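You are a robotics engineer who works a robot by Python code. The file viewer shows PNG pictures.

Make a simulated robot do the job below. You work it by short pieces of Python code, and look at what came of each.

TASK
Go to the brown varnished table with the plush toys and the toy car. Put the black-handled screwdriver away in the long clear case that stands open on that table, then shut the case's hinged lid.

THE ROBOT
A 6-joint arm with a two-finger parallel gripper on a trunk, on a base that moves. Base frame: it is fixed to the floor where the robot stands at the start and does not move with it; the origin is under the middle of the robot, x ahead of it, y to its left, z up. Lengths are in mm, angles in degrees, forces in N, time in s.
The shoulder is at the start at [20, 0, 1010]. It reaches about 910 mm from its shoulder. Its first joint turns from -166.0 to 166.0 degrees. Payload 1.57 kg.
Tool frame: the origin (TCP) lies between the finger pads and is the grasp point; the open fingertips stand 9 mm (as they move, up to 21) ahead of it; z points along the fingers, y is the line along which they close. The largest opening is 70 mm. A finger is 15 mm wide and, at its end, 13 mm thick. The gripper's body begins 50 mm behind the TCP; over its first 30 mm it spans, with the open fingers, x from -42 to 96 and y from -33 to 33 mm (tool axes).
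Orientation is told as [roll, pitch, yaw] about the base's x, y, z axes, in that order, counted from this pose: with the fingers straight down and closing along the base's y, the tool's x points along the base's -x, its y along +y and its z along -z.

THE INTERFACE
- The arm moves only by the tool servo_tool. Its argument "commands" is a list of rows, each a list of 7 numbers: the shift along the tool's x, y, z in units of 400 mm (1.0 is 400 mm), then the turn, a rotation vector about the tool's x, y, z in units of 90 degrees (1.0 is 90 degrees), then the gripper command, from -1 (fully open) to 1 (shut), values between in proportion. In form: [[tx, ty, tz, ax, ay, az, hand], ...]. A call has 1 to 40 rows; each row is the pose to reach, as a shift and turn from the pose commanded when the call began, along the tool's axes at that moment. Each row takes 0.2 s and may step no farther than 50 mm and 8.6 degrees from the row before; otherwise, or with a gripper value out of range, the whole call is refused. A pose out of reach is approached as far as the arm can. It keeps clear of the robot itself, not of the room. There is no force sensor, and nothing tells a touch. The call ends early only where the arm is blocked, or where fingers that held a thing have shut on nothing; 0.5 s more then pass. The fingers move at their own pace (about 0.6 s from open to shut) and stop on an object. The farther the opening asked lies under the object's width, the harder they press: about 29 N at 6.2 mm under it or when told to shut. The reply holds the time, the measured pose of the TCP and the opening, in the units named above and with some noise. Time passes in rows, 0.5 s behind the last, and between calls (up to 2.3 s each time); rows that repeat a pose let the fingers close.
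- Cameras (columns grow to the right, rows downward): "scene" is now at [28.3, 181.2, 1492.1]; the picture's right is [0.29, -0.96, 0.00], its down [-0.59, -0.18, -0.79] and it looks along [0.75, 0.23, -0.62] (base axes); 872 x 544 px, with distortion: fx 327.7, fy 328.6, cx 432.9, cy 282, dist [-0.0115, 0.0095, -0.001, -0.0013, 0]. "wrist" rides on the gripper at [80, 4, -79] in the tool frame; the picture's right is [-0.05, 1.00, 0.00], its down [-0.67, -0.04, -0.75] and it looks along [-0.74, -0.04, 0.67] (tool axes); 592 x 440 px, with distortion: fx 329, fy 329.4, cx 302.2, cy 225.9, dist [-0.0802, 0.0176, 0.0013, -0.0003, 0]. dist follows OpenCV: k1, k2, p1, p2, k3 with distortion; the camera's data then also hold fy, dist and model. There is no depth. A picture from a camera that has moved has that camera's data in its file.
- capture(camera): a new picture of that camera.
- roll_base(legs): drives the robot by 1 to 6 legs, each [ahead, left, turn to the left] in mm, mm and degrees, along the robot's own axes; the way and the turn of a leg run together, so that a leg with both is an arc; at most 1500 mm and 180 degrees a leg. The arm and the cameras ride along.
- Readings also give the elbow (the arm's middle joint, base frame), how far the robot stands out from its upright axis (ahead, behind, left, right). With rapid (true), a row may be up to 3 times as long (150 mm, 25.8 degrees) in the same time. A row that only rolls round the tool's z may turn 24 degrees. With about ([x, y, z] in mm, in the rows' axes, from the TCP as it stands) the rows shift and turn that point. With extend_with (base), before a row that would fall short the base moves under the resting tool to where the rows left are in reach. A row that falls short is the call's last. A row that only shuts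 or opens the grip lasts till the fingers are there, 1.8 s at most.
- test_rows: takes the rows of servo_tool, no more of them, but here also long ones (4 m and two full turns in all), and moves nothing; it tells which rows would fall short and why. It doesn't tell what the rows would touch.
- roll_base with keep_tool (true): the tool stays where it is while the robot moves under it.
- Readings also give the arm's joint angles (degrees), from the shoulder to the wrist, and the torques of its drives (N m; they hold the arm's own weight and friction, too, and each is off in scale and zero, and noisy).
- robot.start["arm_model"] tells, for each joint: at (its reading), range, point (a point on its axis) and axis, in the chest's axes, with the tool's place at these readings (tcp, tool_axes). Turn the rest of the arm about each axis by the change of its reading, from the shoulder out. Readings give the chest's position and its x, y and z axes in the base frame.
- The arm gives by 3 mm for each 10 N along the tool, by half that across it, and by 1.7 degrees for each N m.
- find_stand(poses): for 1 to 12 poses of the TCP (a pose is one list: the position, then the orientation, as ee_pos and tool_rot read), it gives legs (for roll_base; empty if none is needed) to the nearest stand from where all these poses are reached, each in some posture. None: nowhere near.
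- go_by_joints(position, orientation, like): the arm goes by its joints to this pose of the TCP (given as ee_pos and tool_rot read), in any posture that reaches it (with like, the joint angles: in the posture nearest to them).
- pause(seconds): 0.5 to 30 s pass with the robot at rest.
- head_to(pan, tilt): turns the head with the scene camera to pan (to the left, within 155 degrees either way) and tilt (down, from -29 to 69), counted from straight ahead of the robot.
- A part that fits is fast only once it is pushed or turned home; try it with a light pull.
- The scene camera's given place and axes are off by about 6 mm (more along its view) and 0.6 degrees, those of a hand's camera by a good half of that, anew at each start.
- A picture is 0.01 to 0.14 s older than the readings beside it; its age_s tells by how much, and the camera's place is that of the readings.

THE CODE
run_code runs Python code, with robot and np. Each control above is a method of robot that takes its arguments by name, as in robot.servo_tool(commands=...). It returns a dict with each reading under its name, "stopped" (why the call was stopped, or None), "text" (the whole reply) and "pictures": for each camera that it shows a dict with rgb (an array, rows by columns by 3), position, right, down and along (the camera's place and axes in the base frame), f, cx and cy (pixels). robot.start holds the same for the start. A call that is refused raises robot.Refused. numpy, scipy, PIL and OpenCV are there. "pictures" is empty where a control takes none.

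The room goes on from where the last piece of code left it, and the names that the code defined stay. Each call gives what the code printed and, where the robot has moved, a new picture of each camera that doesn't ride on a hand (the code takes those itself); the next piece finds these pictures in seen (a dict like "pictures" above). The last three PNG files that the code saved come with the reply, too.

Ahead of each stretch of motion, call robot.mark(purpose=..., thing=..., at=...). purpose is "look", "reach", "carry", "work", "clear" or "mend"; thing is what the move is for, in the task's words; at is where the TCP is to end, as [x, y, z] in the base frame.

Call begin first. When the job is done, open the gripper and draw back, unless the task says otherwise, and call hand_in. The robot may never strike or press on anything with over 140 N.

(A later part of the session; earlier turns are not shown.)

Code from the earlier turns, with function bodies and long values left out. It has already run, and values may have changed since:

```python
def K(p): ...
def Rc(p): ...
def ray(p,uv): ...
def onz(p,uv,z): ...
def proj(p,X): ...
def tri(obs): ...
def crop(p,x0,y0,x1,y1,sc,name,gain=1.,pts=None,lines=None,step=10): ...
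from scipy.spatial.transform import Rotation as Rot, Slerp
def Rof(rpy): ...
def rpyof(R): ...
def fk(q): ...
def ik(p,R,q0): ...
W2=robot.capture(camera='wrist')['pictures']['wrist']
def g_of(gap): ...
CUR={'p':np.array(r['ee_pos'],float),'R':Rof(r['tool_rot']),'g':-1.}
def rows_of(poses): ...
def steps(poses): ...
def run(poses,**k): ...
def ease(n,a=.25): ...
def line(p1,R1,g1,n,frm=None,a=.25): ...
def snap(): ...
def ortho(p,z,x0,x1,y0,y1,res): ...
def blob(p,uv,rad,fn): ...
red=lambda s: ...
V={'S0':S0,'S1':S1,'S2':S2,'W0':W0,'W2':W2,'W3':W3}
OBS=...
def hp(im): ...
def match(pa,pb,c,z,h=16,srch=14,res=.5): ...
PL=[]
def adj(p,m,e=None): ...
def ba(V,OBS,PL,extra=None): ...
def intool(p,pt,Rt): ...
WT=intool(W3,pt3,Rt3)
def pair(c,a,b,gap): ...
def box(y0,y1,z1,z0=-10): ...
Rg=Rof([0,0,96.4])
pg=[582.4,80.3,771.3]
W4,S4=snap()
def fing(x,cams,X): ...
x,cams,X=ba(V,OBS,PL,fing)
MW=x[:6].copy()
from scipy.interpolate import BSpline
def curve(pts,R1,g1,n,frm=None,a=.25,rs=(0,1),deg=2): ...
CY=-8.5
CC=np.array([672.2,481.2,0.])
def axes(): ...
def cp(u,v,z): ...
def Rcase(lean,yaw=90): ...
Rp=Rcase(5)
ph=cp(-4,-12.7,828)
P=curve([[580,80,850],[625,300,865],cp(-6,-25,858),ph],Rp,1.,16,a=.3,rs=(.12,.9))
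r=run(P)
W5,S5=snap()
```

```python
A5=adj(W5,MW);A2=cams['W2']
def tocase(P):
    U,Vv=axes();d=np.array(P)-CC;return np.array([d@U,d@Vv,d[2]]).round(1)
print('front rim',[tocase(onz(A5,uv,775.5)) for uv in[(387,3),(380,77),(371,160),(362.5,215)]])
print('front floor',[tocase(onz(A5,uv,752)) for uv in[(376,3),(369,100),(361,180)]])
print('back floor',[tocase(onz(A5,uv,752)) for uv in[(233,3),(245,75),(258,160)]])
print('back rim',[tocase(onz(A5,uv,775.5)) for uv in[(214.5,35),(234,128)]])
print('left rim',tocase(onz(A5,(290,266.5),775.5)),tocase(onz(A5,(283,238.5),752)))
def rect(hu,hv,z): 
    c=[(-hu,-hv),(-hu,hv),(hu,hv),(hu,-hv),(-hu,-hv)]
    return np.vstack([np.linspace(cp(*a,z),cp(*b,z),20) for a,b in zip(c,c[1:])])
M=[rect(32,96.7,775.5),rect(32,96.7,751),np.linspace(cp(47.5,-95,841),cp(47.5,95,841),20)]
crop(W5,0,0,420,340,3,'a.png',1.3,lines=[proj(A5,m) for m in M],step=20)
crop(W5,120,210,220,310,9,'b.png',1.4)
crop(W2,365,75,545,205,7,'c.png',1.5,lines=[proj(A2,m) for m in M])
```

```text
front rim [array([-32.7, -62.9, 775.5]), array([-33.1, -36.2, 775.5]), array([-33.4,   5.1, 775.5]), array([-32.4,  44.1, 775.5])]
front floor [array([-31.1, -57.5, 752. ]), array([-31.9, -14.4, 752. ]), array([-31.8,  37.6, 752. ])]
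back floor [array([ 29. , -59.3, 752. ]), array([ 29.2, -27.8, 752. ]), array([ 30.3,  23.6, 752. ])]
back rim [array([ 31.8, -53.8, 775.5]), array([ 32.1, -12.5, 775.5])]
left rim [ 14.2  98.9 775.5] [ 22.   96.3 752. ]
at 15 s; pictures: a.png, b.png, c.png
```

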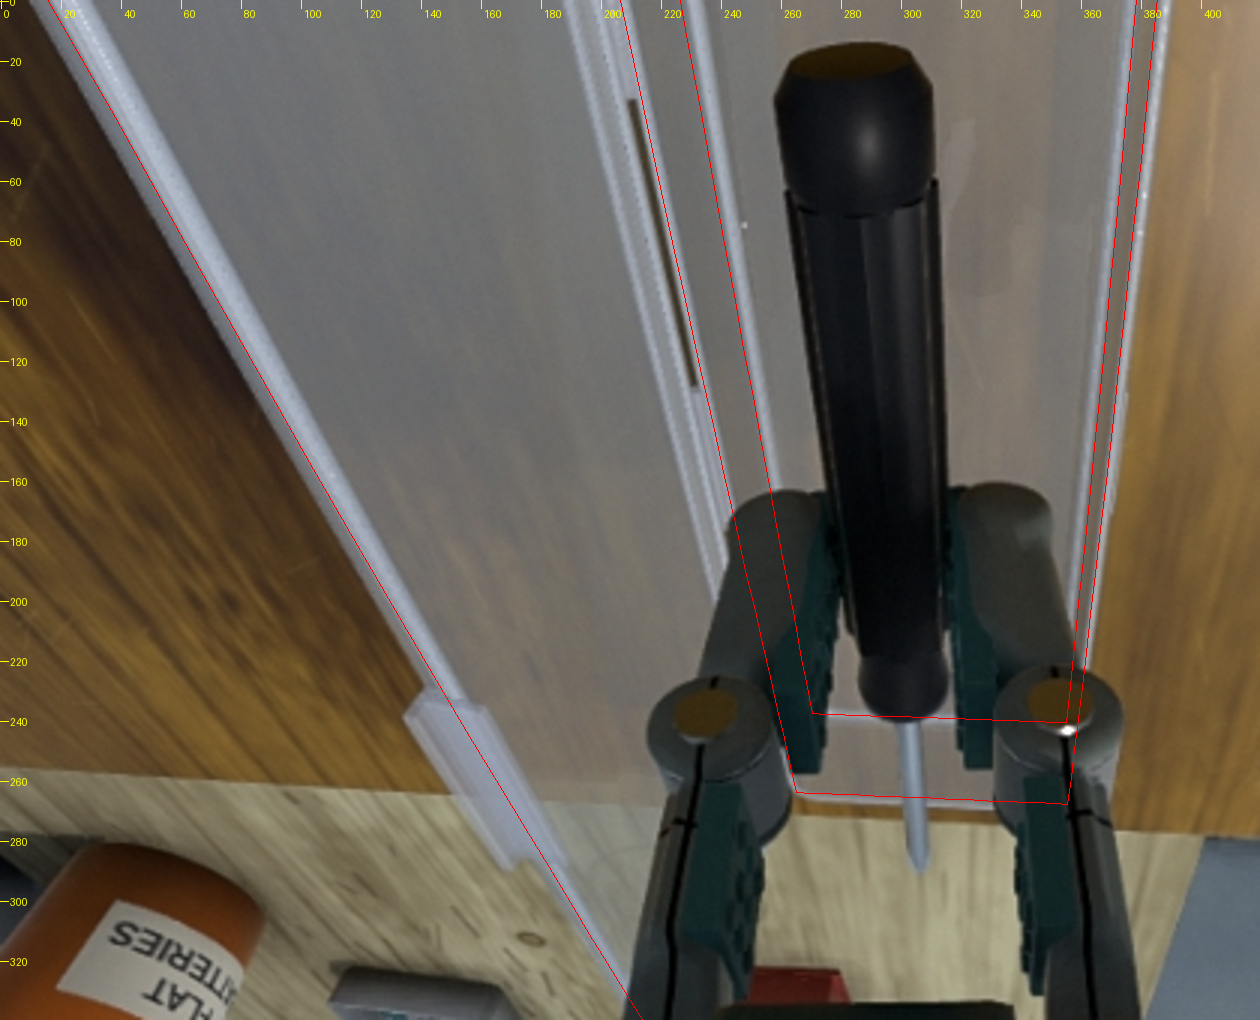

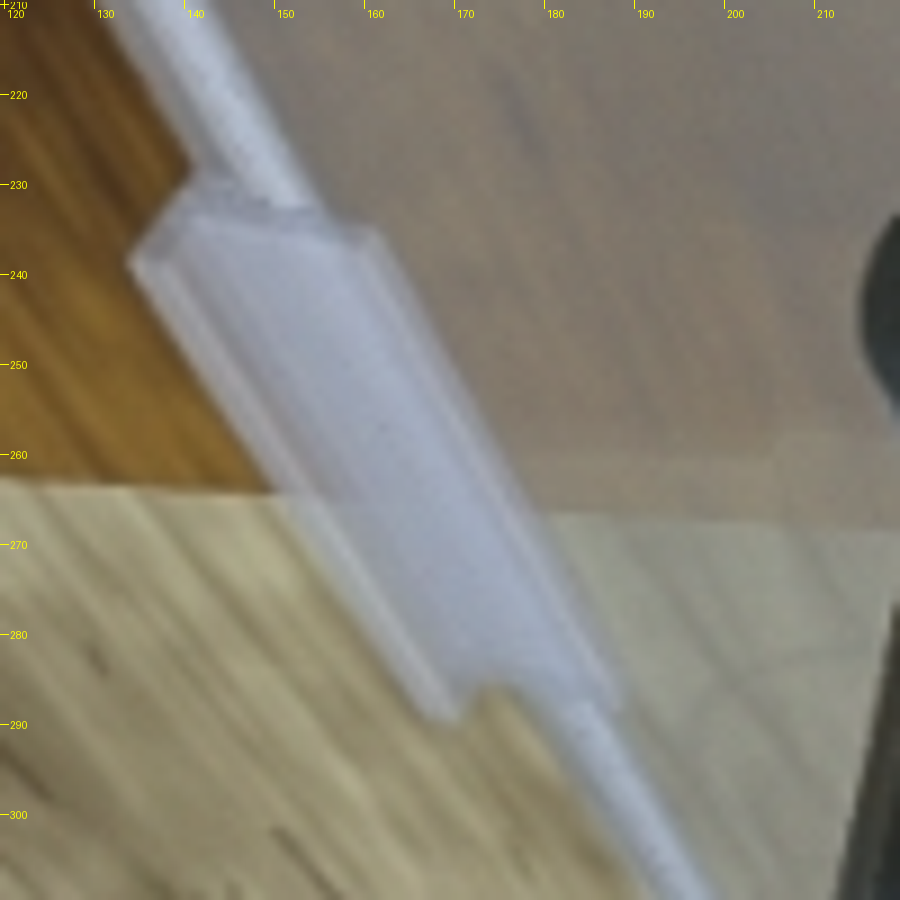

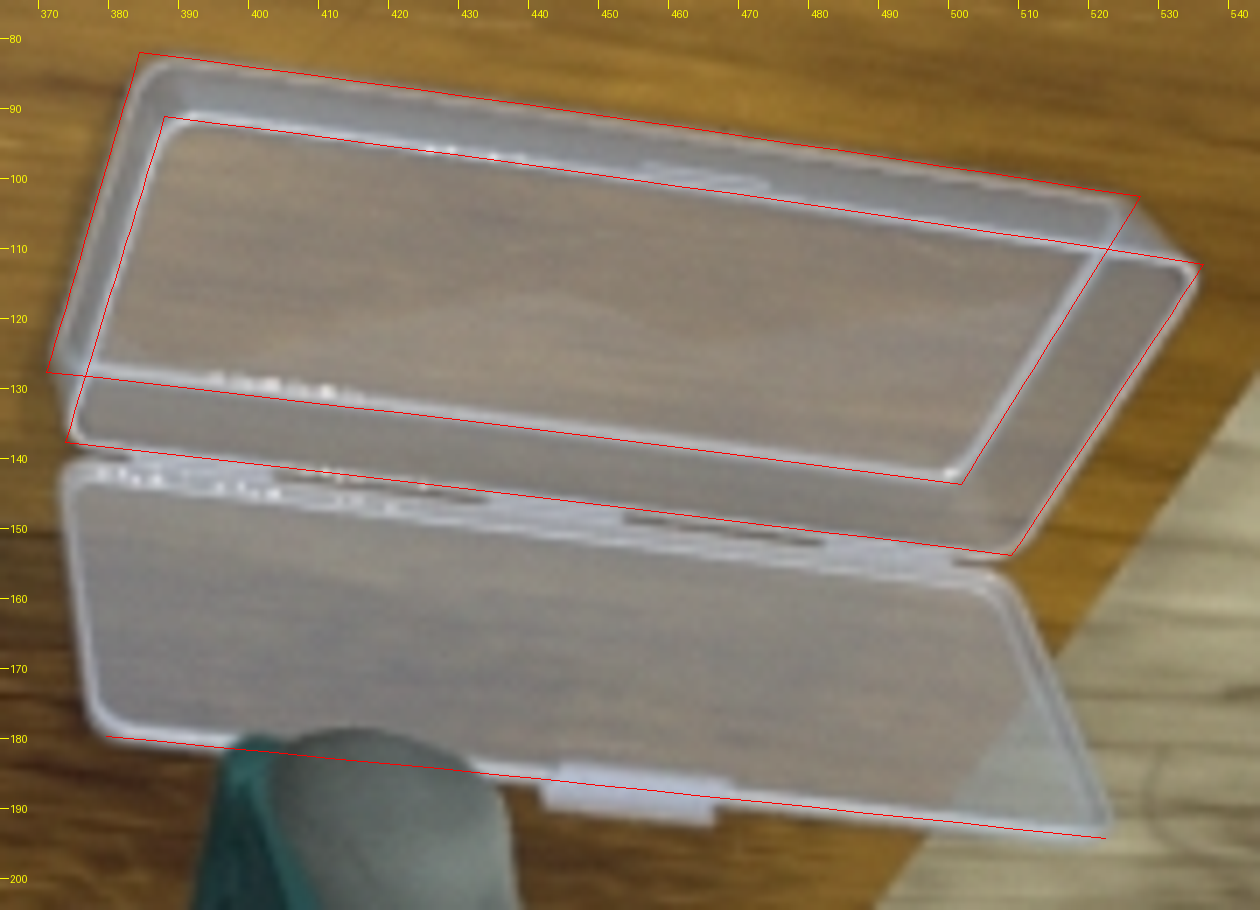

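```python
pp=cp(-1.0,-12.2,775.6)
robot.mark(purpose='carry',thing='black-handled screwdriver, into the long clear case',at=[float(v) for v in pp.round(1)])
P=line(pp,Rp,1.,7,a=.4)
P+=[(pp,Rp,1.),(pp,Rp,g_of(23))]
r=run(P);r6=r
W6,S6=snap();A6=adj(W6,MW)
crop(W6,0,0,592,440,2,'a.png',1.3,step=50,lines=[proj(A6,m) for m in M])
```

```text
cmd [669.4 469.3 775.6] [-5.   0.  81.5]
time_s: 16.9
ee_pos: [670.8, 470.2, 778.2]
tool_rot: [-4.9, 0.3, 81.7]
finger_gap: 23.3
joint angles: [-17.2, 45.8, 0.0, 97.6, -4.4, 32.4, -60.0]
joint torques: [-0.87, -23.18, -0.37, -7.65, -0.1, 0.18, 0.05]
elbow: [421.0, 397.2, 1234.7]
joints allow a turn about the tool's z of: [230.0, -110.0]
robot x, y, heading: [130.9, 306.4, 0.9]
stands out: [586.0, 367.0, 320.0, 320.0]
chest position: [131.1, 307.7, 1009.3]
chest axes: [[0.9999, 0.0139, -0.0016], [-0.0139, 0.9999, -0.0014], [0.0015, 0.0014, 1.0]]
head pan, tilt: [0.1, 60.0]
at 17 s; pictures: scene, a.png
```

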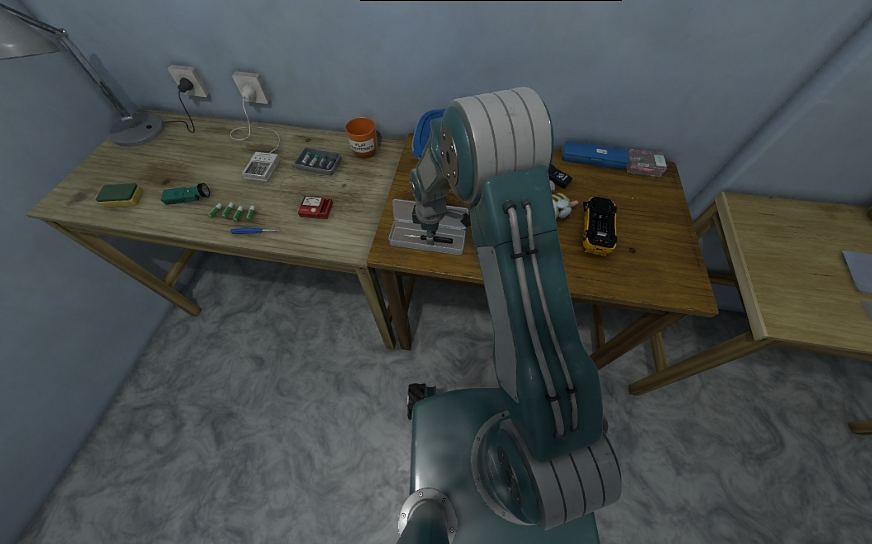

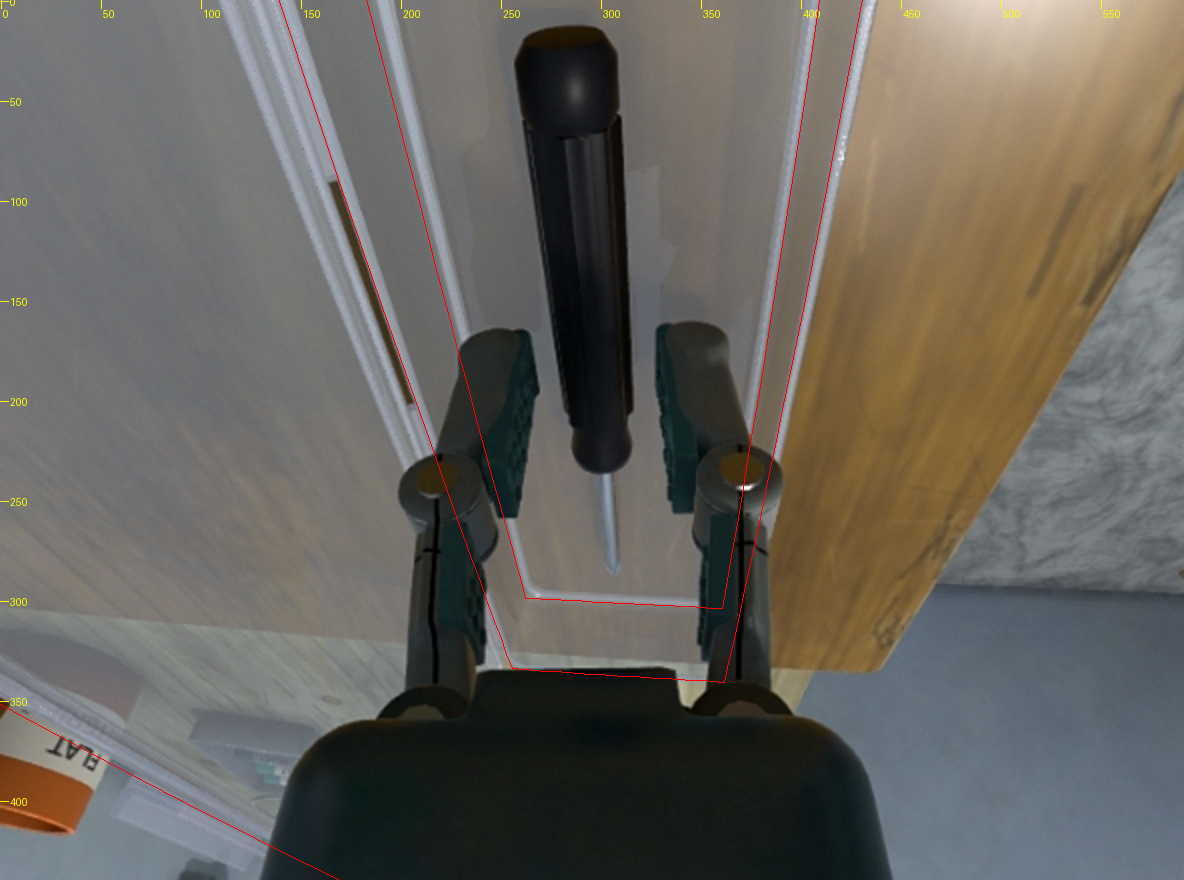

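```python
print('tab tip',tocase(tri([(A2,(442,189.8)),(A5,(134.5,239))])[0]),tocase(tri([(A2,(466.7,192.5)),(A5,(168.5,290))])[0]))
print('tab hook',tocase(tri([(A2,(444.5,183.5)),(A5,(161,235.5))])[0]),tocase(tri([(A2,(469,186)),(A5,(188.5,288))])[0]))
Rv=Rcase(0)
pb=cp(76,-1,842)
P=curve([cp(-6,-12,862),cp(12,-8,892),cp(78,-1,892),pb],Rv,g_of(23),12,a=.25,rs=(.35,.85))
P=[(p,R,1. if (p[2]>835 or i>6) else g) for i,(p,R,g) in enumerate(P)]
print([(tocase(p).tolist(),round(g,2)) for p,_,g in P]);print(steps(P));print(robot.test_rows(commands=rows_of(P))['text'])
```

```text
tab tip [ 46.1 -18.9 849.8] [ 48.   15.1 847.8]
tab hook [ 37.5 -19.  848.1] [ 39.   13.7 846.9]
[([-1.2, -12.2, 779.6], 0.34), ([-1.8, -12.1, 791.7], 0.34), ([-2.6, -12.0, 811.8], 0.34), ([-2.7, -11.7, 835.8], 1.0), ([-1.4, -11.1, 859.8], 1.0), ([6.8, -9.3, 881.7], 1.0), ([28.5, -6.3, 890.8], 1.0), ([52.3, -3.7, 891.3], 1.0), ([70.6, -1.7, 877.1], 1.0), ([75.6, -1.1, 857.9], 1.0), ([76.1, -1.0, 846.0], 1.0), ([76.0, -1.0, 842.0], 1.0)]
[(4.1, 0.0), (12.1, 0.0), (20.1, 0.0), (24.0, 0.0), (24.0, 0.2), (23.5, 1.1), (23.7, 1.3), (23.9, 1.3), (23.2, 1.0), (19.9, 0.1), (12.0, 0.0), (4.0, 0.0)]
every row is in reach
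at 17 s; pictures: scene
```

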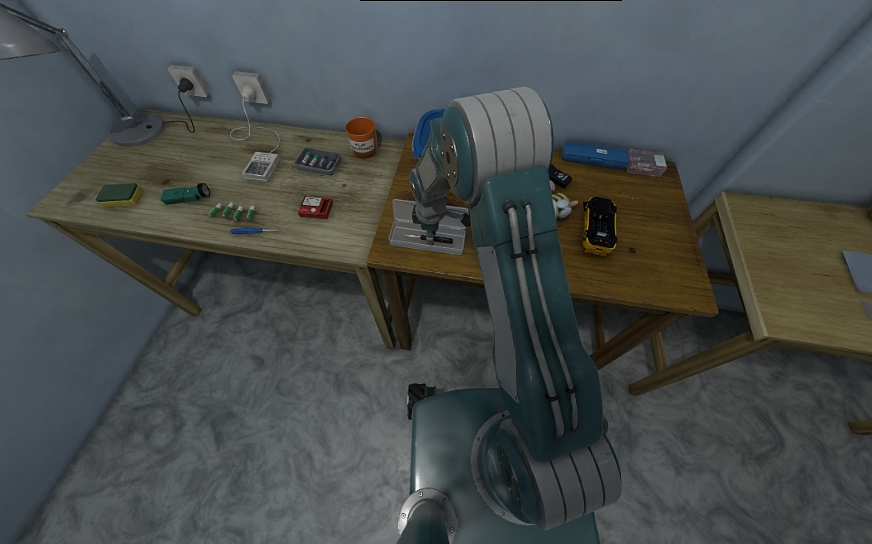

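```python
robot.mark(purpose='reach',thing="the case's hinged lid",at=[float(v) for v in pb.round(1)])
r=run(P);r7=r
W7,S7=snap();A7=adj(W7,MW)
print(tocase(r['ee_pos']))
crop(W7,0,0,592,440,2,'a.png',1.3,step=50,lines=[proj(A7,m) for m in M])
```

```text
cmd [747.2 469.  842. ] [ 0.   0.  81.5]
time_s: 19.6
ee_pos: [746.1, 468.3, 843.5]
tool_rot: [0.3, -0.1, 81.7]
finger_gap: 0.0
joint angles: [-14.2, 50.3, 0.0, 74.9, 0.3, 54.9, -66.8]
joint torques: [-0.87, -26.26, -0.41, -9.12, -0.13, 0.15, 0.08]
elbow: [438.8, 385.1, 1211.1]
joints allow a turn about the tool's z of: [240.0, -100.0]
robot x, y, heading: [130.9, 306.4, 0.9]
stands out: [673.0, 367.0, 320.0, 320.0]
chest position: [131.4, 307.6, 1009.3]
chest axes: [[0.9999, 0.0139, -0.0018], [-0.0139, 0.9999, -0.0013], [0.0017, 0.0014, 1.0]]
head pan, tilt: [0.1, 60.0]
[ 75.   -1.8 843.5]
at 20 s; pictures: scene, a.png
```

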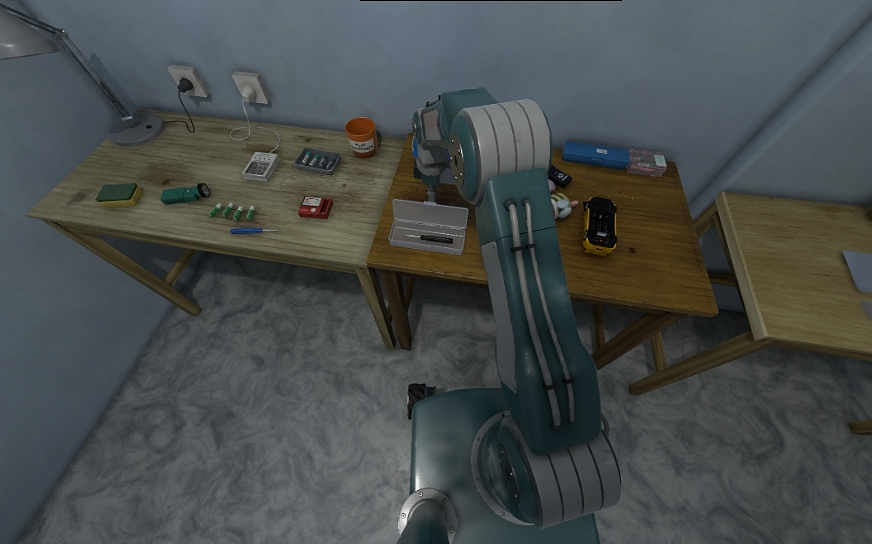

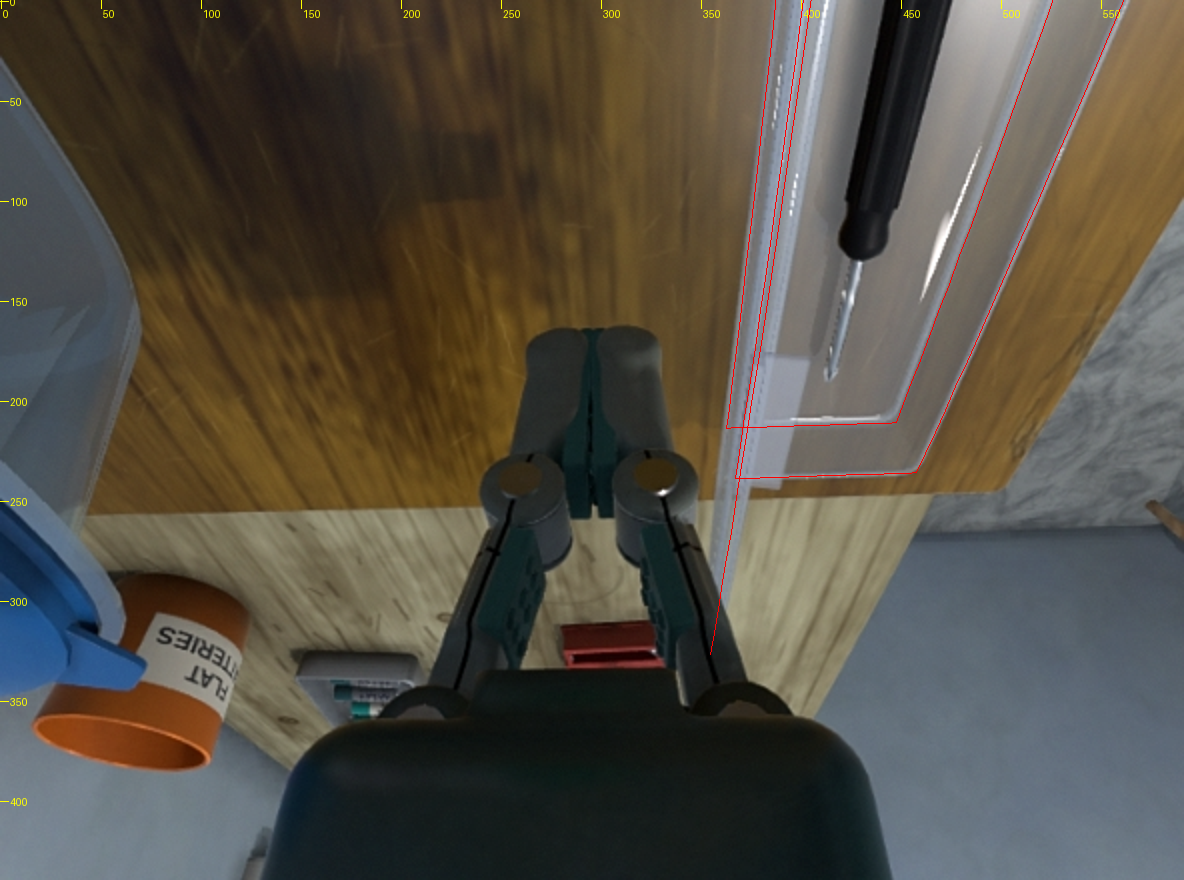

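```python
def arc(th,rr):
    t=np.radians(th);u=32.5-rr*np.cos(t)+9*np.sin(t)+8;z=777+rr*np.sin(t)+9*np.cos(t)+15.5
    return cp(u,-1,z-1.5)
P=[(cp(72,-1,841.8),Rv,1.),(cp(65,-1,841.5),Rv,1.)]+[(arc(t,rr),Rv,1.) for t,rr in[(101,53),(94,52.5),(86,52.5),(78,52.5),(70,53),(63,53),(59,53.5)]]
print([tocase(p).tolist() for p,_,g in P])
robot.mark(purpose='work',thing="the case's hinged lid, pushed shut",at=[float(v) for v in arc(0,58).round(1)])
r=run(P);r8=r
W8,S8=snap();A8=adj(W8,MW)
print(tocase(r['ee_pos']))
crop(W8,0,0,592,440,2,'a.png',1.3,step=50,lines=[proj(A8,m) for m in M[:2]])
crop(S8,380,192,478,262,10,'b.png',1.5)
```

```text
[[72.0, -1.0, 841.8], [65.0, -1.0, 841.5], [59.4, -1.0, 841.3], [53.1, -1.0, 842.7], [45.8, -1.0, 844.0], [38.4, -1.0, 844.2], [30.8, -1.0, 843.9], [24.5, -1.0, 842.3], [20.7, -1.0, 841.5]]
cmd [692.5 477.2 841.5] [ 0.   0.  81.5]
time_s: 21.9
ee_pos: [693.5, 475.0, 843.7]
tool_rot: [0.2, -0.1, 81.7]
finger_gap: 0.0
joint angles: [-16.3, 43.3, 0.0, 88.5, 0.3, 48.2, -64.8]
joint torques: [-0.32, -23.67, -0.36, -8.55, -0.03, 0.14, 0.0]
elbow: [413.8, 390.8, 1245.6]
joints allow a turn about the tool's z of: [230.0, -100.0]
robot x, y, heading: [130.9, 306.4, 0.9]
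stands out: [622.0, 367.0, 320.0, 320.0]
chest position: [131.1, 307.6, 1009.3]
chest axes: [[0.9999, 0.0139, -0.0016], [-0.0139, 0.9999, -0.0014], [0.0015, 0.0014, 1.0]]
head pan, tilt: [0.1, 60.0]
[ 22.   -3.  843.7]
at 22 s; pictures: scene, a.png, b.png
```

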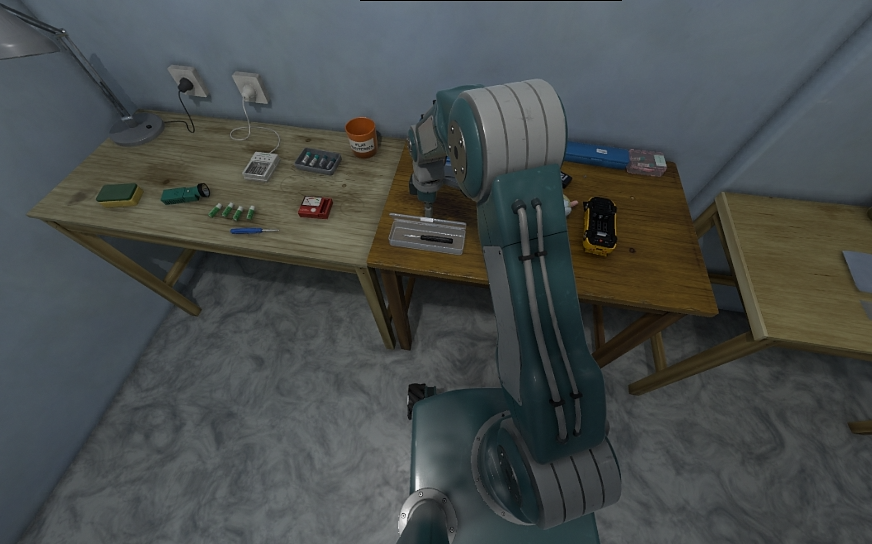

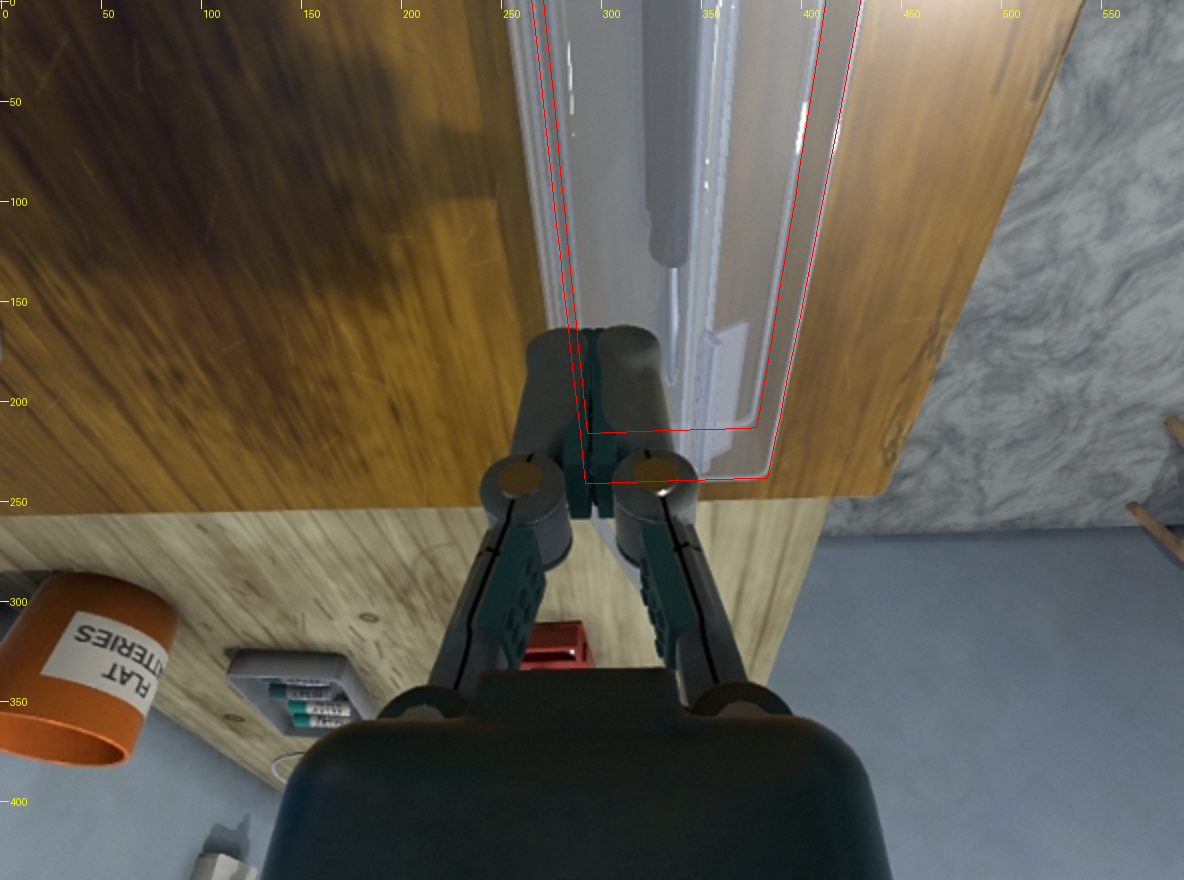

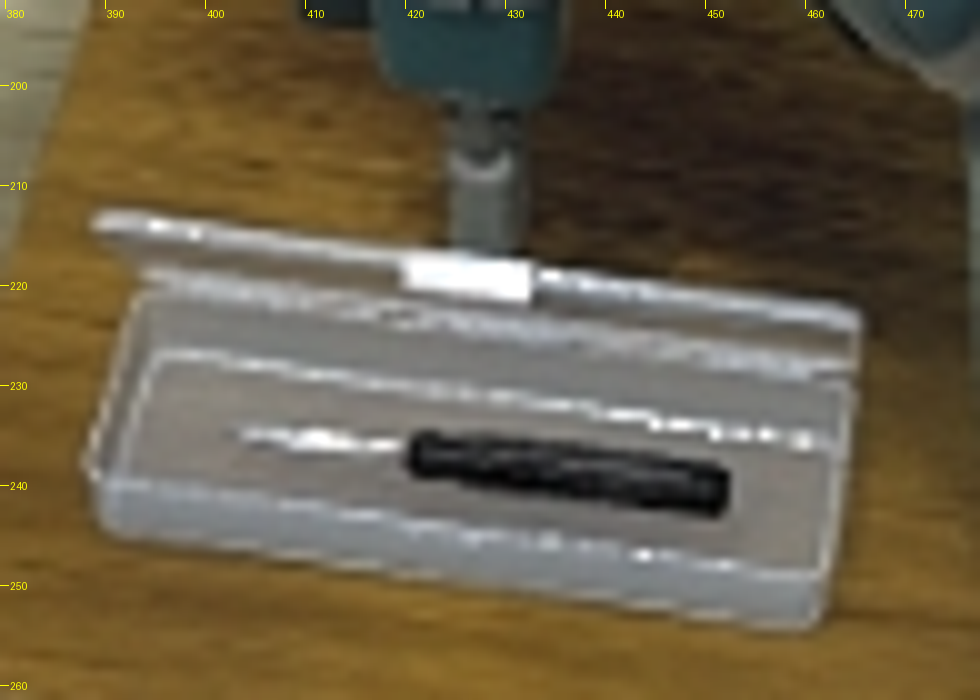

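```python
P=[(arc(t,rr),Rv,1.) for t,rr in[(55,54),(47,55),(38,56),(29,57),(20,58),(12,58.5),(6,59),(2,59)]]
pe=cp(-18.5,-1,794.5)
P+=[(cp(-18.5,-1,799),Rv,1.),(cp(-18.5,-1,796.3),Rv,1.),(pe,Rv,1.)]
print([tocase(p).tolist() for p,_,g in P])
robot.mark(purpose='work',thing="the case's hinged lid, pushed shut and pressed home",at=[float(v) for v in pe.round(1)])
r=run(P);r9=r
W9,S9=snap();A9=adj(W9,MW)
print(tocase(r['ee_pos']))
crop(W9,0,0,592,440,2,'a.png',1.3,step=50,lines=[proj(A9,m) for m in M[:2]])
crop(S9,380,192,478,262,10,'b.png',1.5)
crop(W9,290,90,410,260,6,'c.png',1.3)
```

```text
[[16.9, -1.0, 840.4], [9.6, -1.0, 837.4], [1.9, -1.0, 832.6], [-5.0, -1.0, 826.5], [-10.9, -1.0, 819.3], [-14.9, -1.0, 812.0], [-17.2, -1.0, 806.1], [-18.1, -1.0, 802.1], [-18.5, -1.0, 799.0], [-18.5, -1.0, 796.3], [-18.5, -1.0, 794.5]]
cmd [653.8 482.9 794.5] [ 0.   0.  81.5]
time_s: 24.2
ee_pos: [653.9, 484.2, 801.2]
tool_rot: [0.2, -0.2, 81.7]
finger_gap: 0.0
joint angles: [-18.3, 43.6, 0.0, 96.9, 0.3, 39.4, -62.9]
joint torques: [-0.75, -15.05, -0.51, -5.82, -0.06, -0.41, 0.06]
elbow: [412.7, 399.6, 1249.0]
joints allow a turn about the tool's z of: [230.0, -110.0]
robot x, y, heading: [130.9, 306.4, 0.9]
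stands out: [585.0, 367.0, 320.0, 320.0]
chest position: [129.1, 308.7, 1008.8]
chest axes: [[0.9999, 0.014, -0.0009], [-0.014, 0.9999, -0.0011], [0.0008, 0.0011, 1.0]]
head pan, tilt: [0.1, 60.0]
[-1.850e+01  3.000e-01  8.012e+02]
at 24 s; pictures: scene, a.png, b.png, c.png
```

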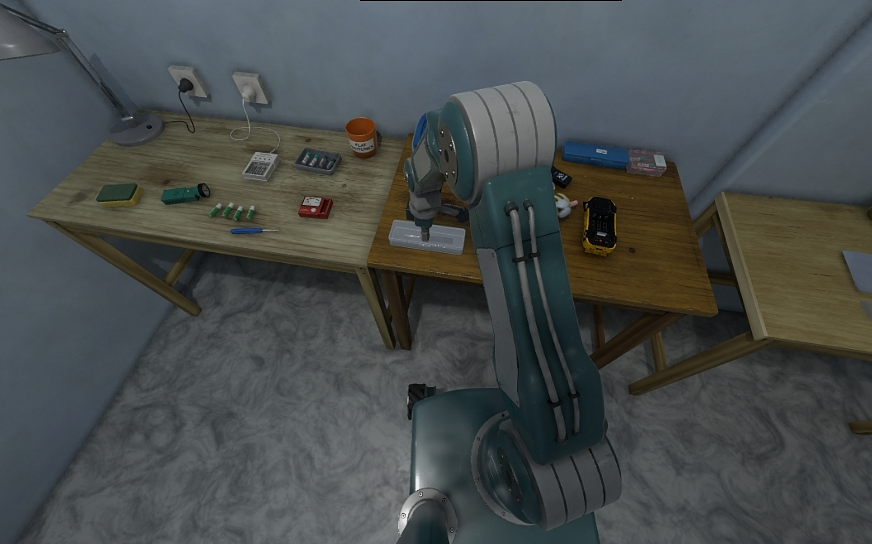

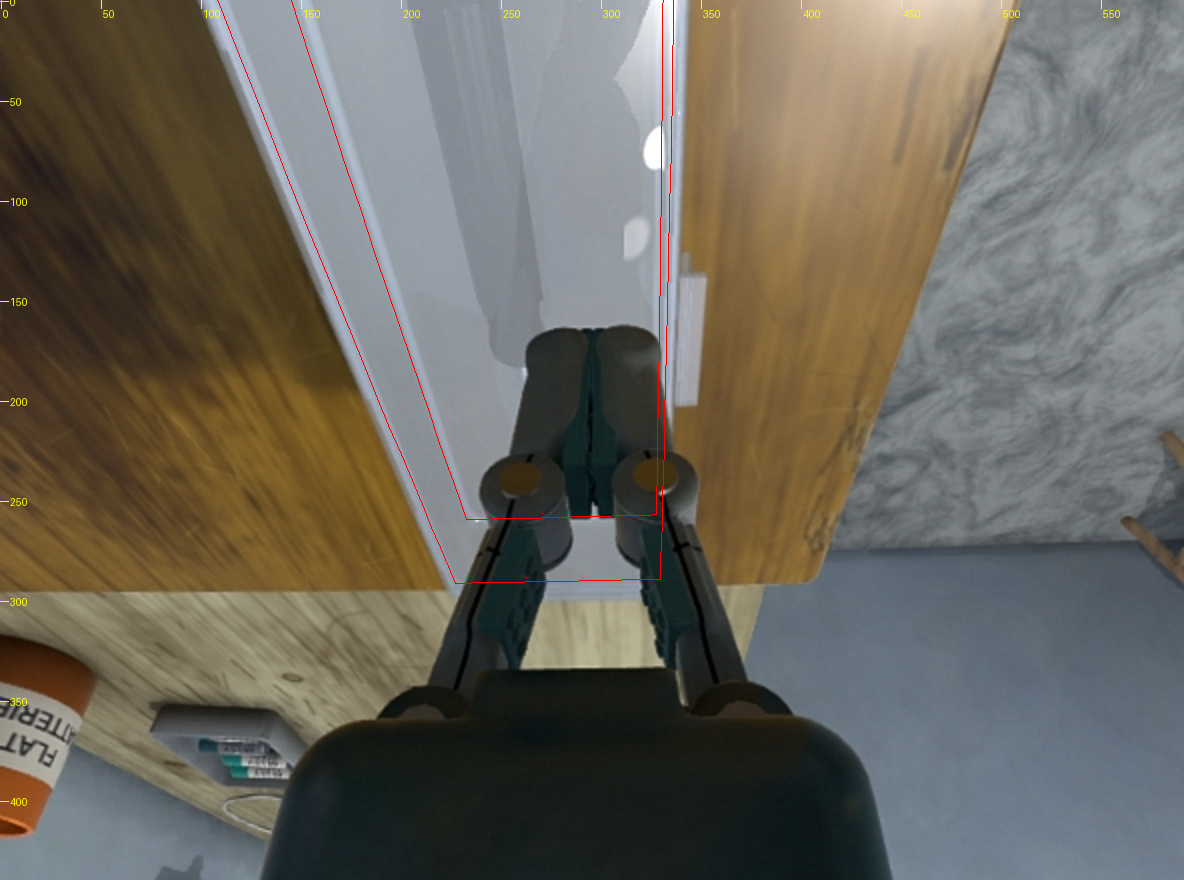

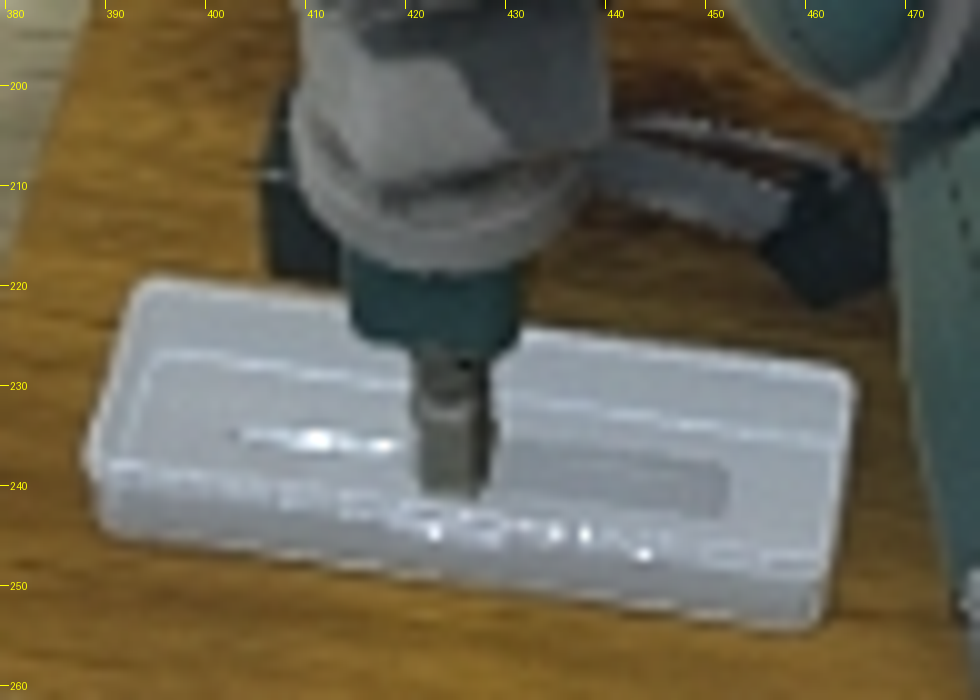

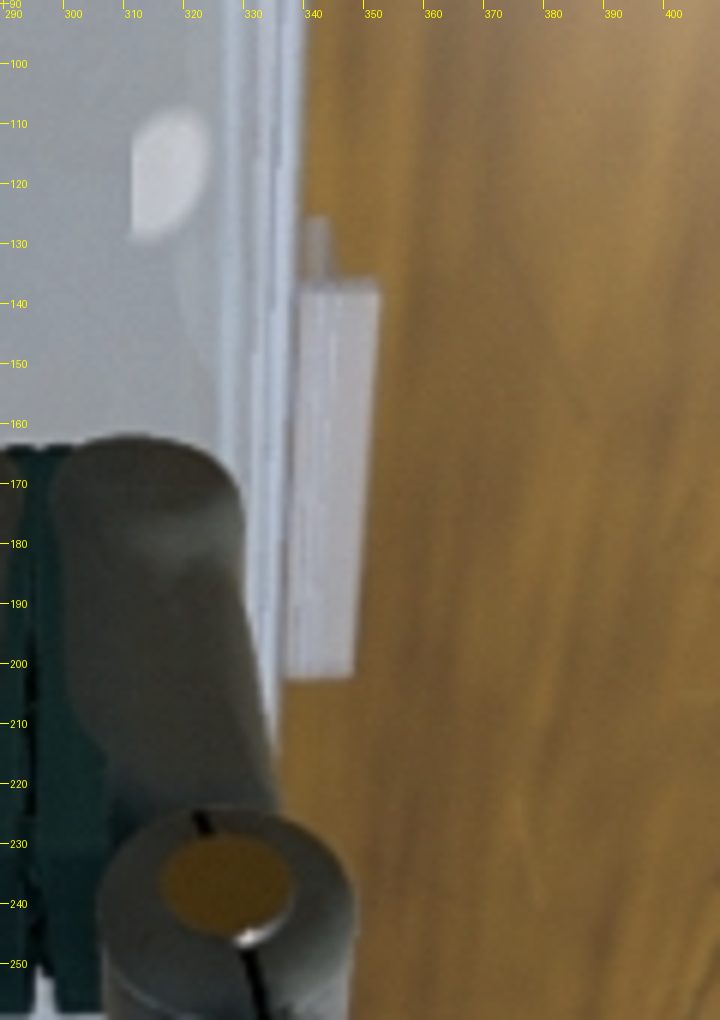

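```python
ims=[robot.capture(camera='wrist')['pictures']['wrist'] for _ in range(4)]
W9m=dict(W9);W9m['rgb']=np.mean([i['rgb'] for i in ims]+[W9['rgb']],axis=0).astype('uint8')
def cropc(p,x0,y0,x1,y1,sc,name,lo,hi,**k):
    q=dict(p);q['rgb']=np.clip((p['rgb'].astype(float)-lo)*255/(hi-lo),0,255);crop(q,x0,y0,x1,y1,sc,name,**k)
cropc(W9m,200,245,350,315,8,'a.png',70,170)
cropc(W9m,90,0,200,140,7,'b.png',60,170)
a=W9m['rgb'].astype(float);bl=a[...,2]-a[...,0]
for u in (226,228,272,280,290,300,310,316):
    col=a[292:306,u-1:u+2,2].mean(1);g=-np.diff(col);i=g.argmax();w_=np.clip(g[max(i-1,0):i+2],0,None);v=292.5+max(i-1,0)+(w_*np.arange(len(w_))).sum()/w_.sum()
    o,d=ray(A9,(u,v));U,Vv=axes();t=(97.3-(o-CC)@Vv)/(d@Vv);print(u,round(v,2),tocase(o+t*d))
for u in (100,150,200,355,390):
    col=a[285:302,u-3:u+4,2].mean(1);g=np.diff(col);i=g.argmax();w_=np.clip(g[max(i-1,0):i+2],0,None);v=285.5+max(i-1,0)+(w_*np.arange(len(w_))).sum()/w_.sum()
    print('table edge',u,round(v,2),tocase(onz(A9,(u,v),751)))
```

```text
226 296.62 [ 32.5  97.3 779. ]
228 297.66 [ 31.1  97.3 779.8]
272 301.42 [  3.4  97.3 782.9]
280 299.66 [ -1.4  97.3 781.8]
290 299.29 [ -7.5  97.3 781.7]
300 298.98 [-13.6  97.3 781.6]
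310 298.84 [-19.7  97.3 781.6]
316 298.43 [-23.4  97.3 781.5]
table edge 100 295.43 [152.6 142.5 751. ]
table edge 150 295.38 [109.6 143.  751. ]
table edge 200 294.77 [ 68.2 143.  751. ]
table edge 355 292.1 [-53.6 143.7 751. ]
table edge 390 291.31 [-80.7 144.  751. ]
at 24 s; pictures: a.png, b.png
```

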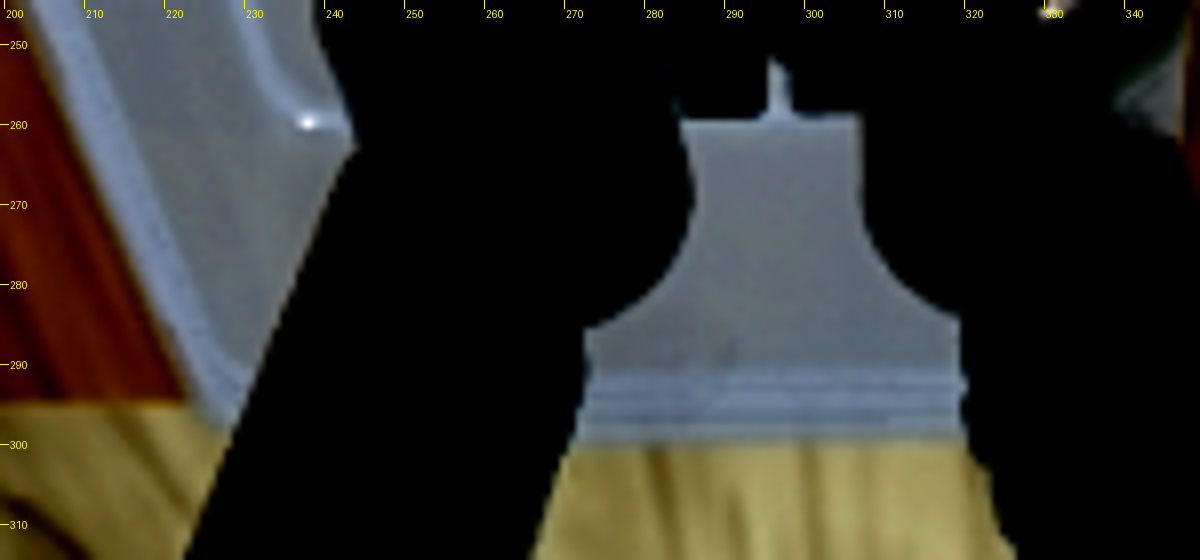

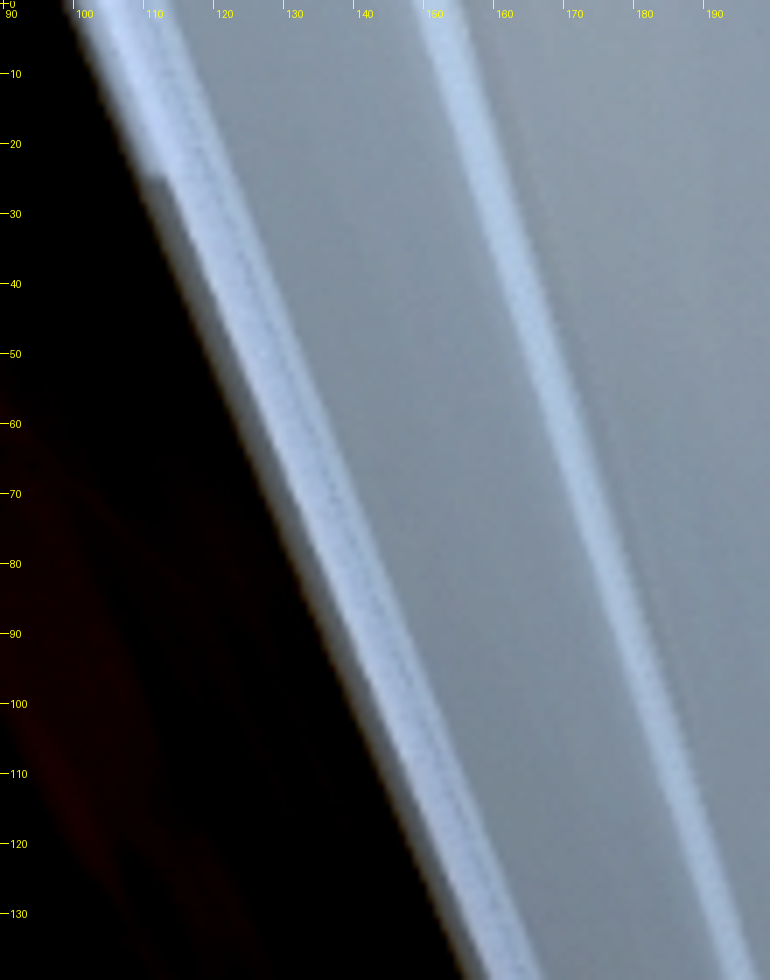

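```python
pf=cp(-95,-55,905)
P=curve([cp(-18.5,-1,850),pf],Rv,1.,9,a=.4)
P=[(p,R,-1. if p[2]>855 else 1.) for p,R,g in P]
print([(tocase(p).tolist(),g) for p,_,g in P])
robot.mark(purpose='clear',thing='the shut case',at=[float(v) for v in pf.round(1)])
r=run(P);r10=r
W10,S10=snap();A10=adj(W10,MW)
crop(W10,0,0,592,440,2,'a.png',1.3,step=50)
crop(S10,380,192,478,262,10,'b.png',1.5)
```

```text
[([-18.6, -1.1, 798.4], 1.0), ([-20.0, -2.1, 810.0], 1.0), ([-25.6, -6.0, 828.2], 1.0), ([-37.8, -14.6, 850.1], 1.0), ([-53.9, -26.0, 869.8], -1.0), ([-71.0, -38.1, 886.1], -1.0), ([-84.2, -47.4, 896.9], -1.0), ([-92.3, -53.1, 903.0], -1.0), ([-95.0, -55.0, 905.0], -1.0)]
cmd [570.1 440.8 905. ] [ 0.   0.  81.5]
time_s: 26.4
ee_pos: [570.1, 439.0, 907.5]
tool_rot: [-0.2, -0.1, 81.7]
finger_gap: 69.9
joint angles: [-16.5, 21.3, 0.0, 115.4, 0.2, 42.9, -64.6]
joint torques: [-0.94, -17.07, -0.39, -8.32, -0.12, 0.31, 0.07]
elbow: [307.0, 354.4, 1333.7]
joints allow a turn about the tool's z of: [230.0, -100.0]
robot x, y, heading: [130.8, 306.4, 0.9]
stands out: [499.0, 367.0, 320.0, 320.0]
chest position: [129.3, 308.7, 1008.8]
chest axes: [[0.9999, 0.0139, -0.0012], [-0.0139, 0.9999, -0.0011], [0.0011, 0.0012, 1.0]]
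head pan, tilt: [0.1, 60.0]
at 26 s; pictures: scene, a.png, b.png
```

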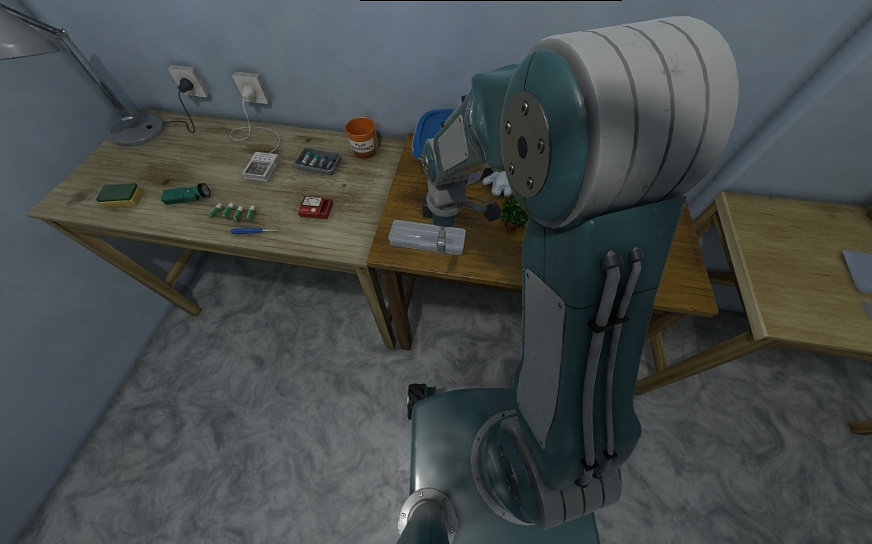

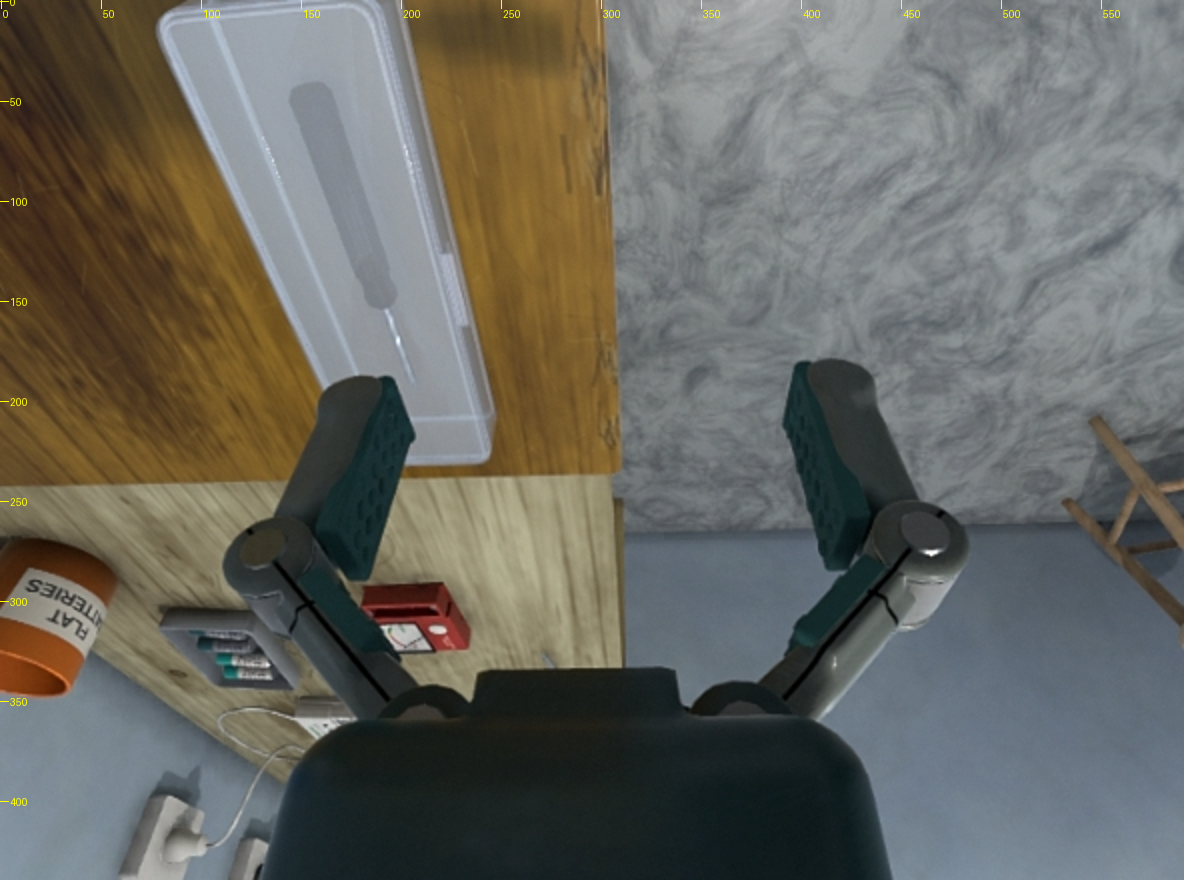

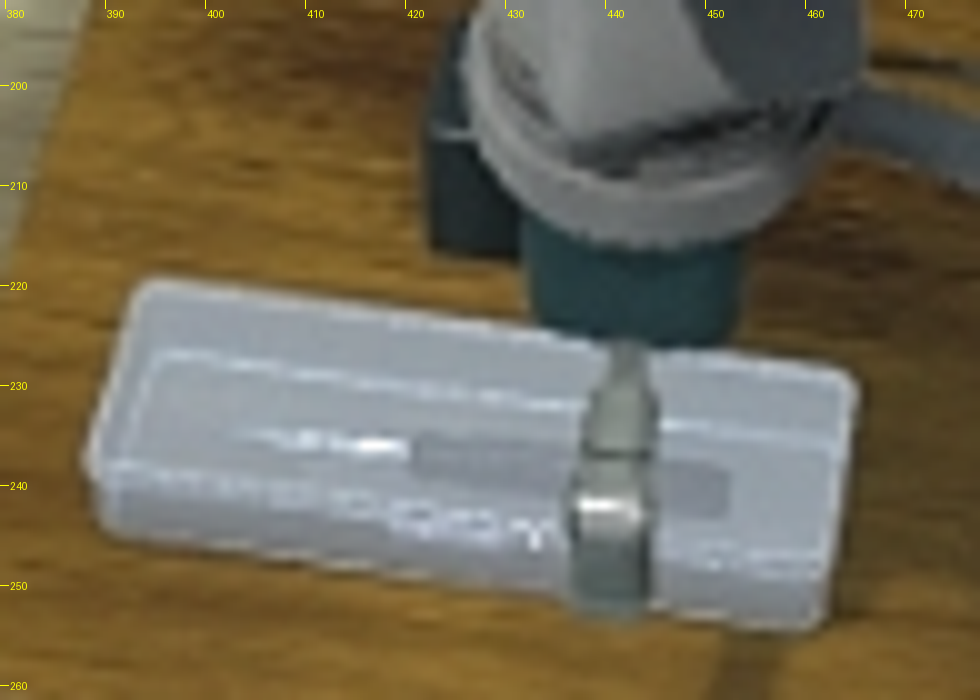

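```python
ims=[robot.capture(camera='wrist')['pictures']['wrist'] for _ in range(4)]
Wm=dict(W10);Wm['rgb']=np.mean([i['rgb'] for i in ims],axis=0).astype('uint8')
cropc(Wm,170,110,270,240,8,'a.png',60,180)
crop(Wm,70,0,270,240,4.5,'b.png',1.3,lines=[proj(A10,rect(33,97.3,781.5)+axes()[0]*-.8)],step=20)
a=Wm['rgb'].astype(float)
for u in (208,215,222,229,236):
    col=a[227:236,u-1:u+2,2].mean(1);g=-np.diff(col);i=g.argmax();w_=np.clip(g[max(i-1,0):i+2],0,None);v=227.5+max(i-1,0)+(w_*np.arange(len(w_))).sum()/w_.sum()
    o,d=ray(A10,(u,v));U,Vv=axes();t=(97.3-(o-CC)@Vv)/(d@Vv);print(u,round(v,2),tocase(o+t*d))
```

```text
208 232.36 [  3.3  97.3 780.3]
215 232.31 [ -3.7  97.3 780.5]
222 232.29 [-10.6  97.3 780.7]
229 231.68 [-17.4  97.3 780.2]
236 231.57 [-24.3  97.3 780.3]
at 26 s; pictures: a.png, b.png
```

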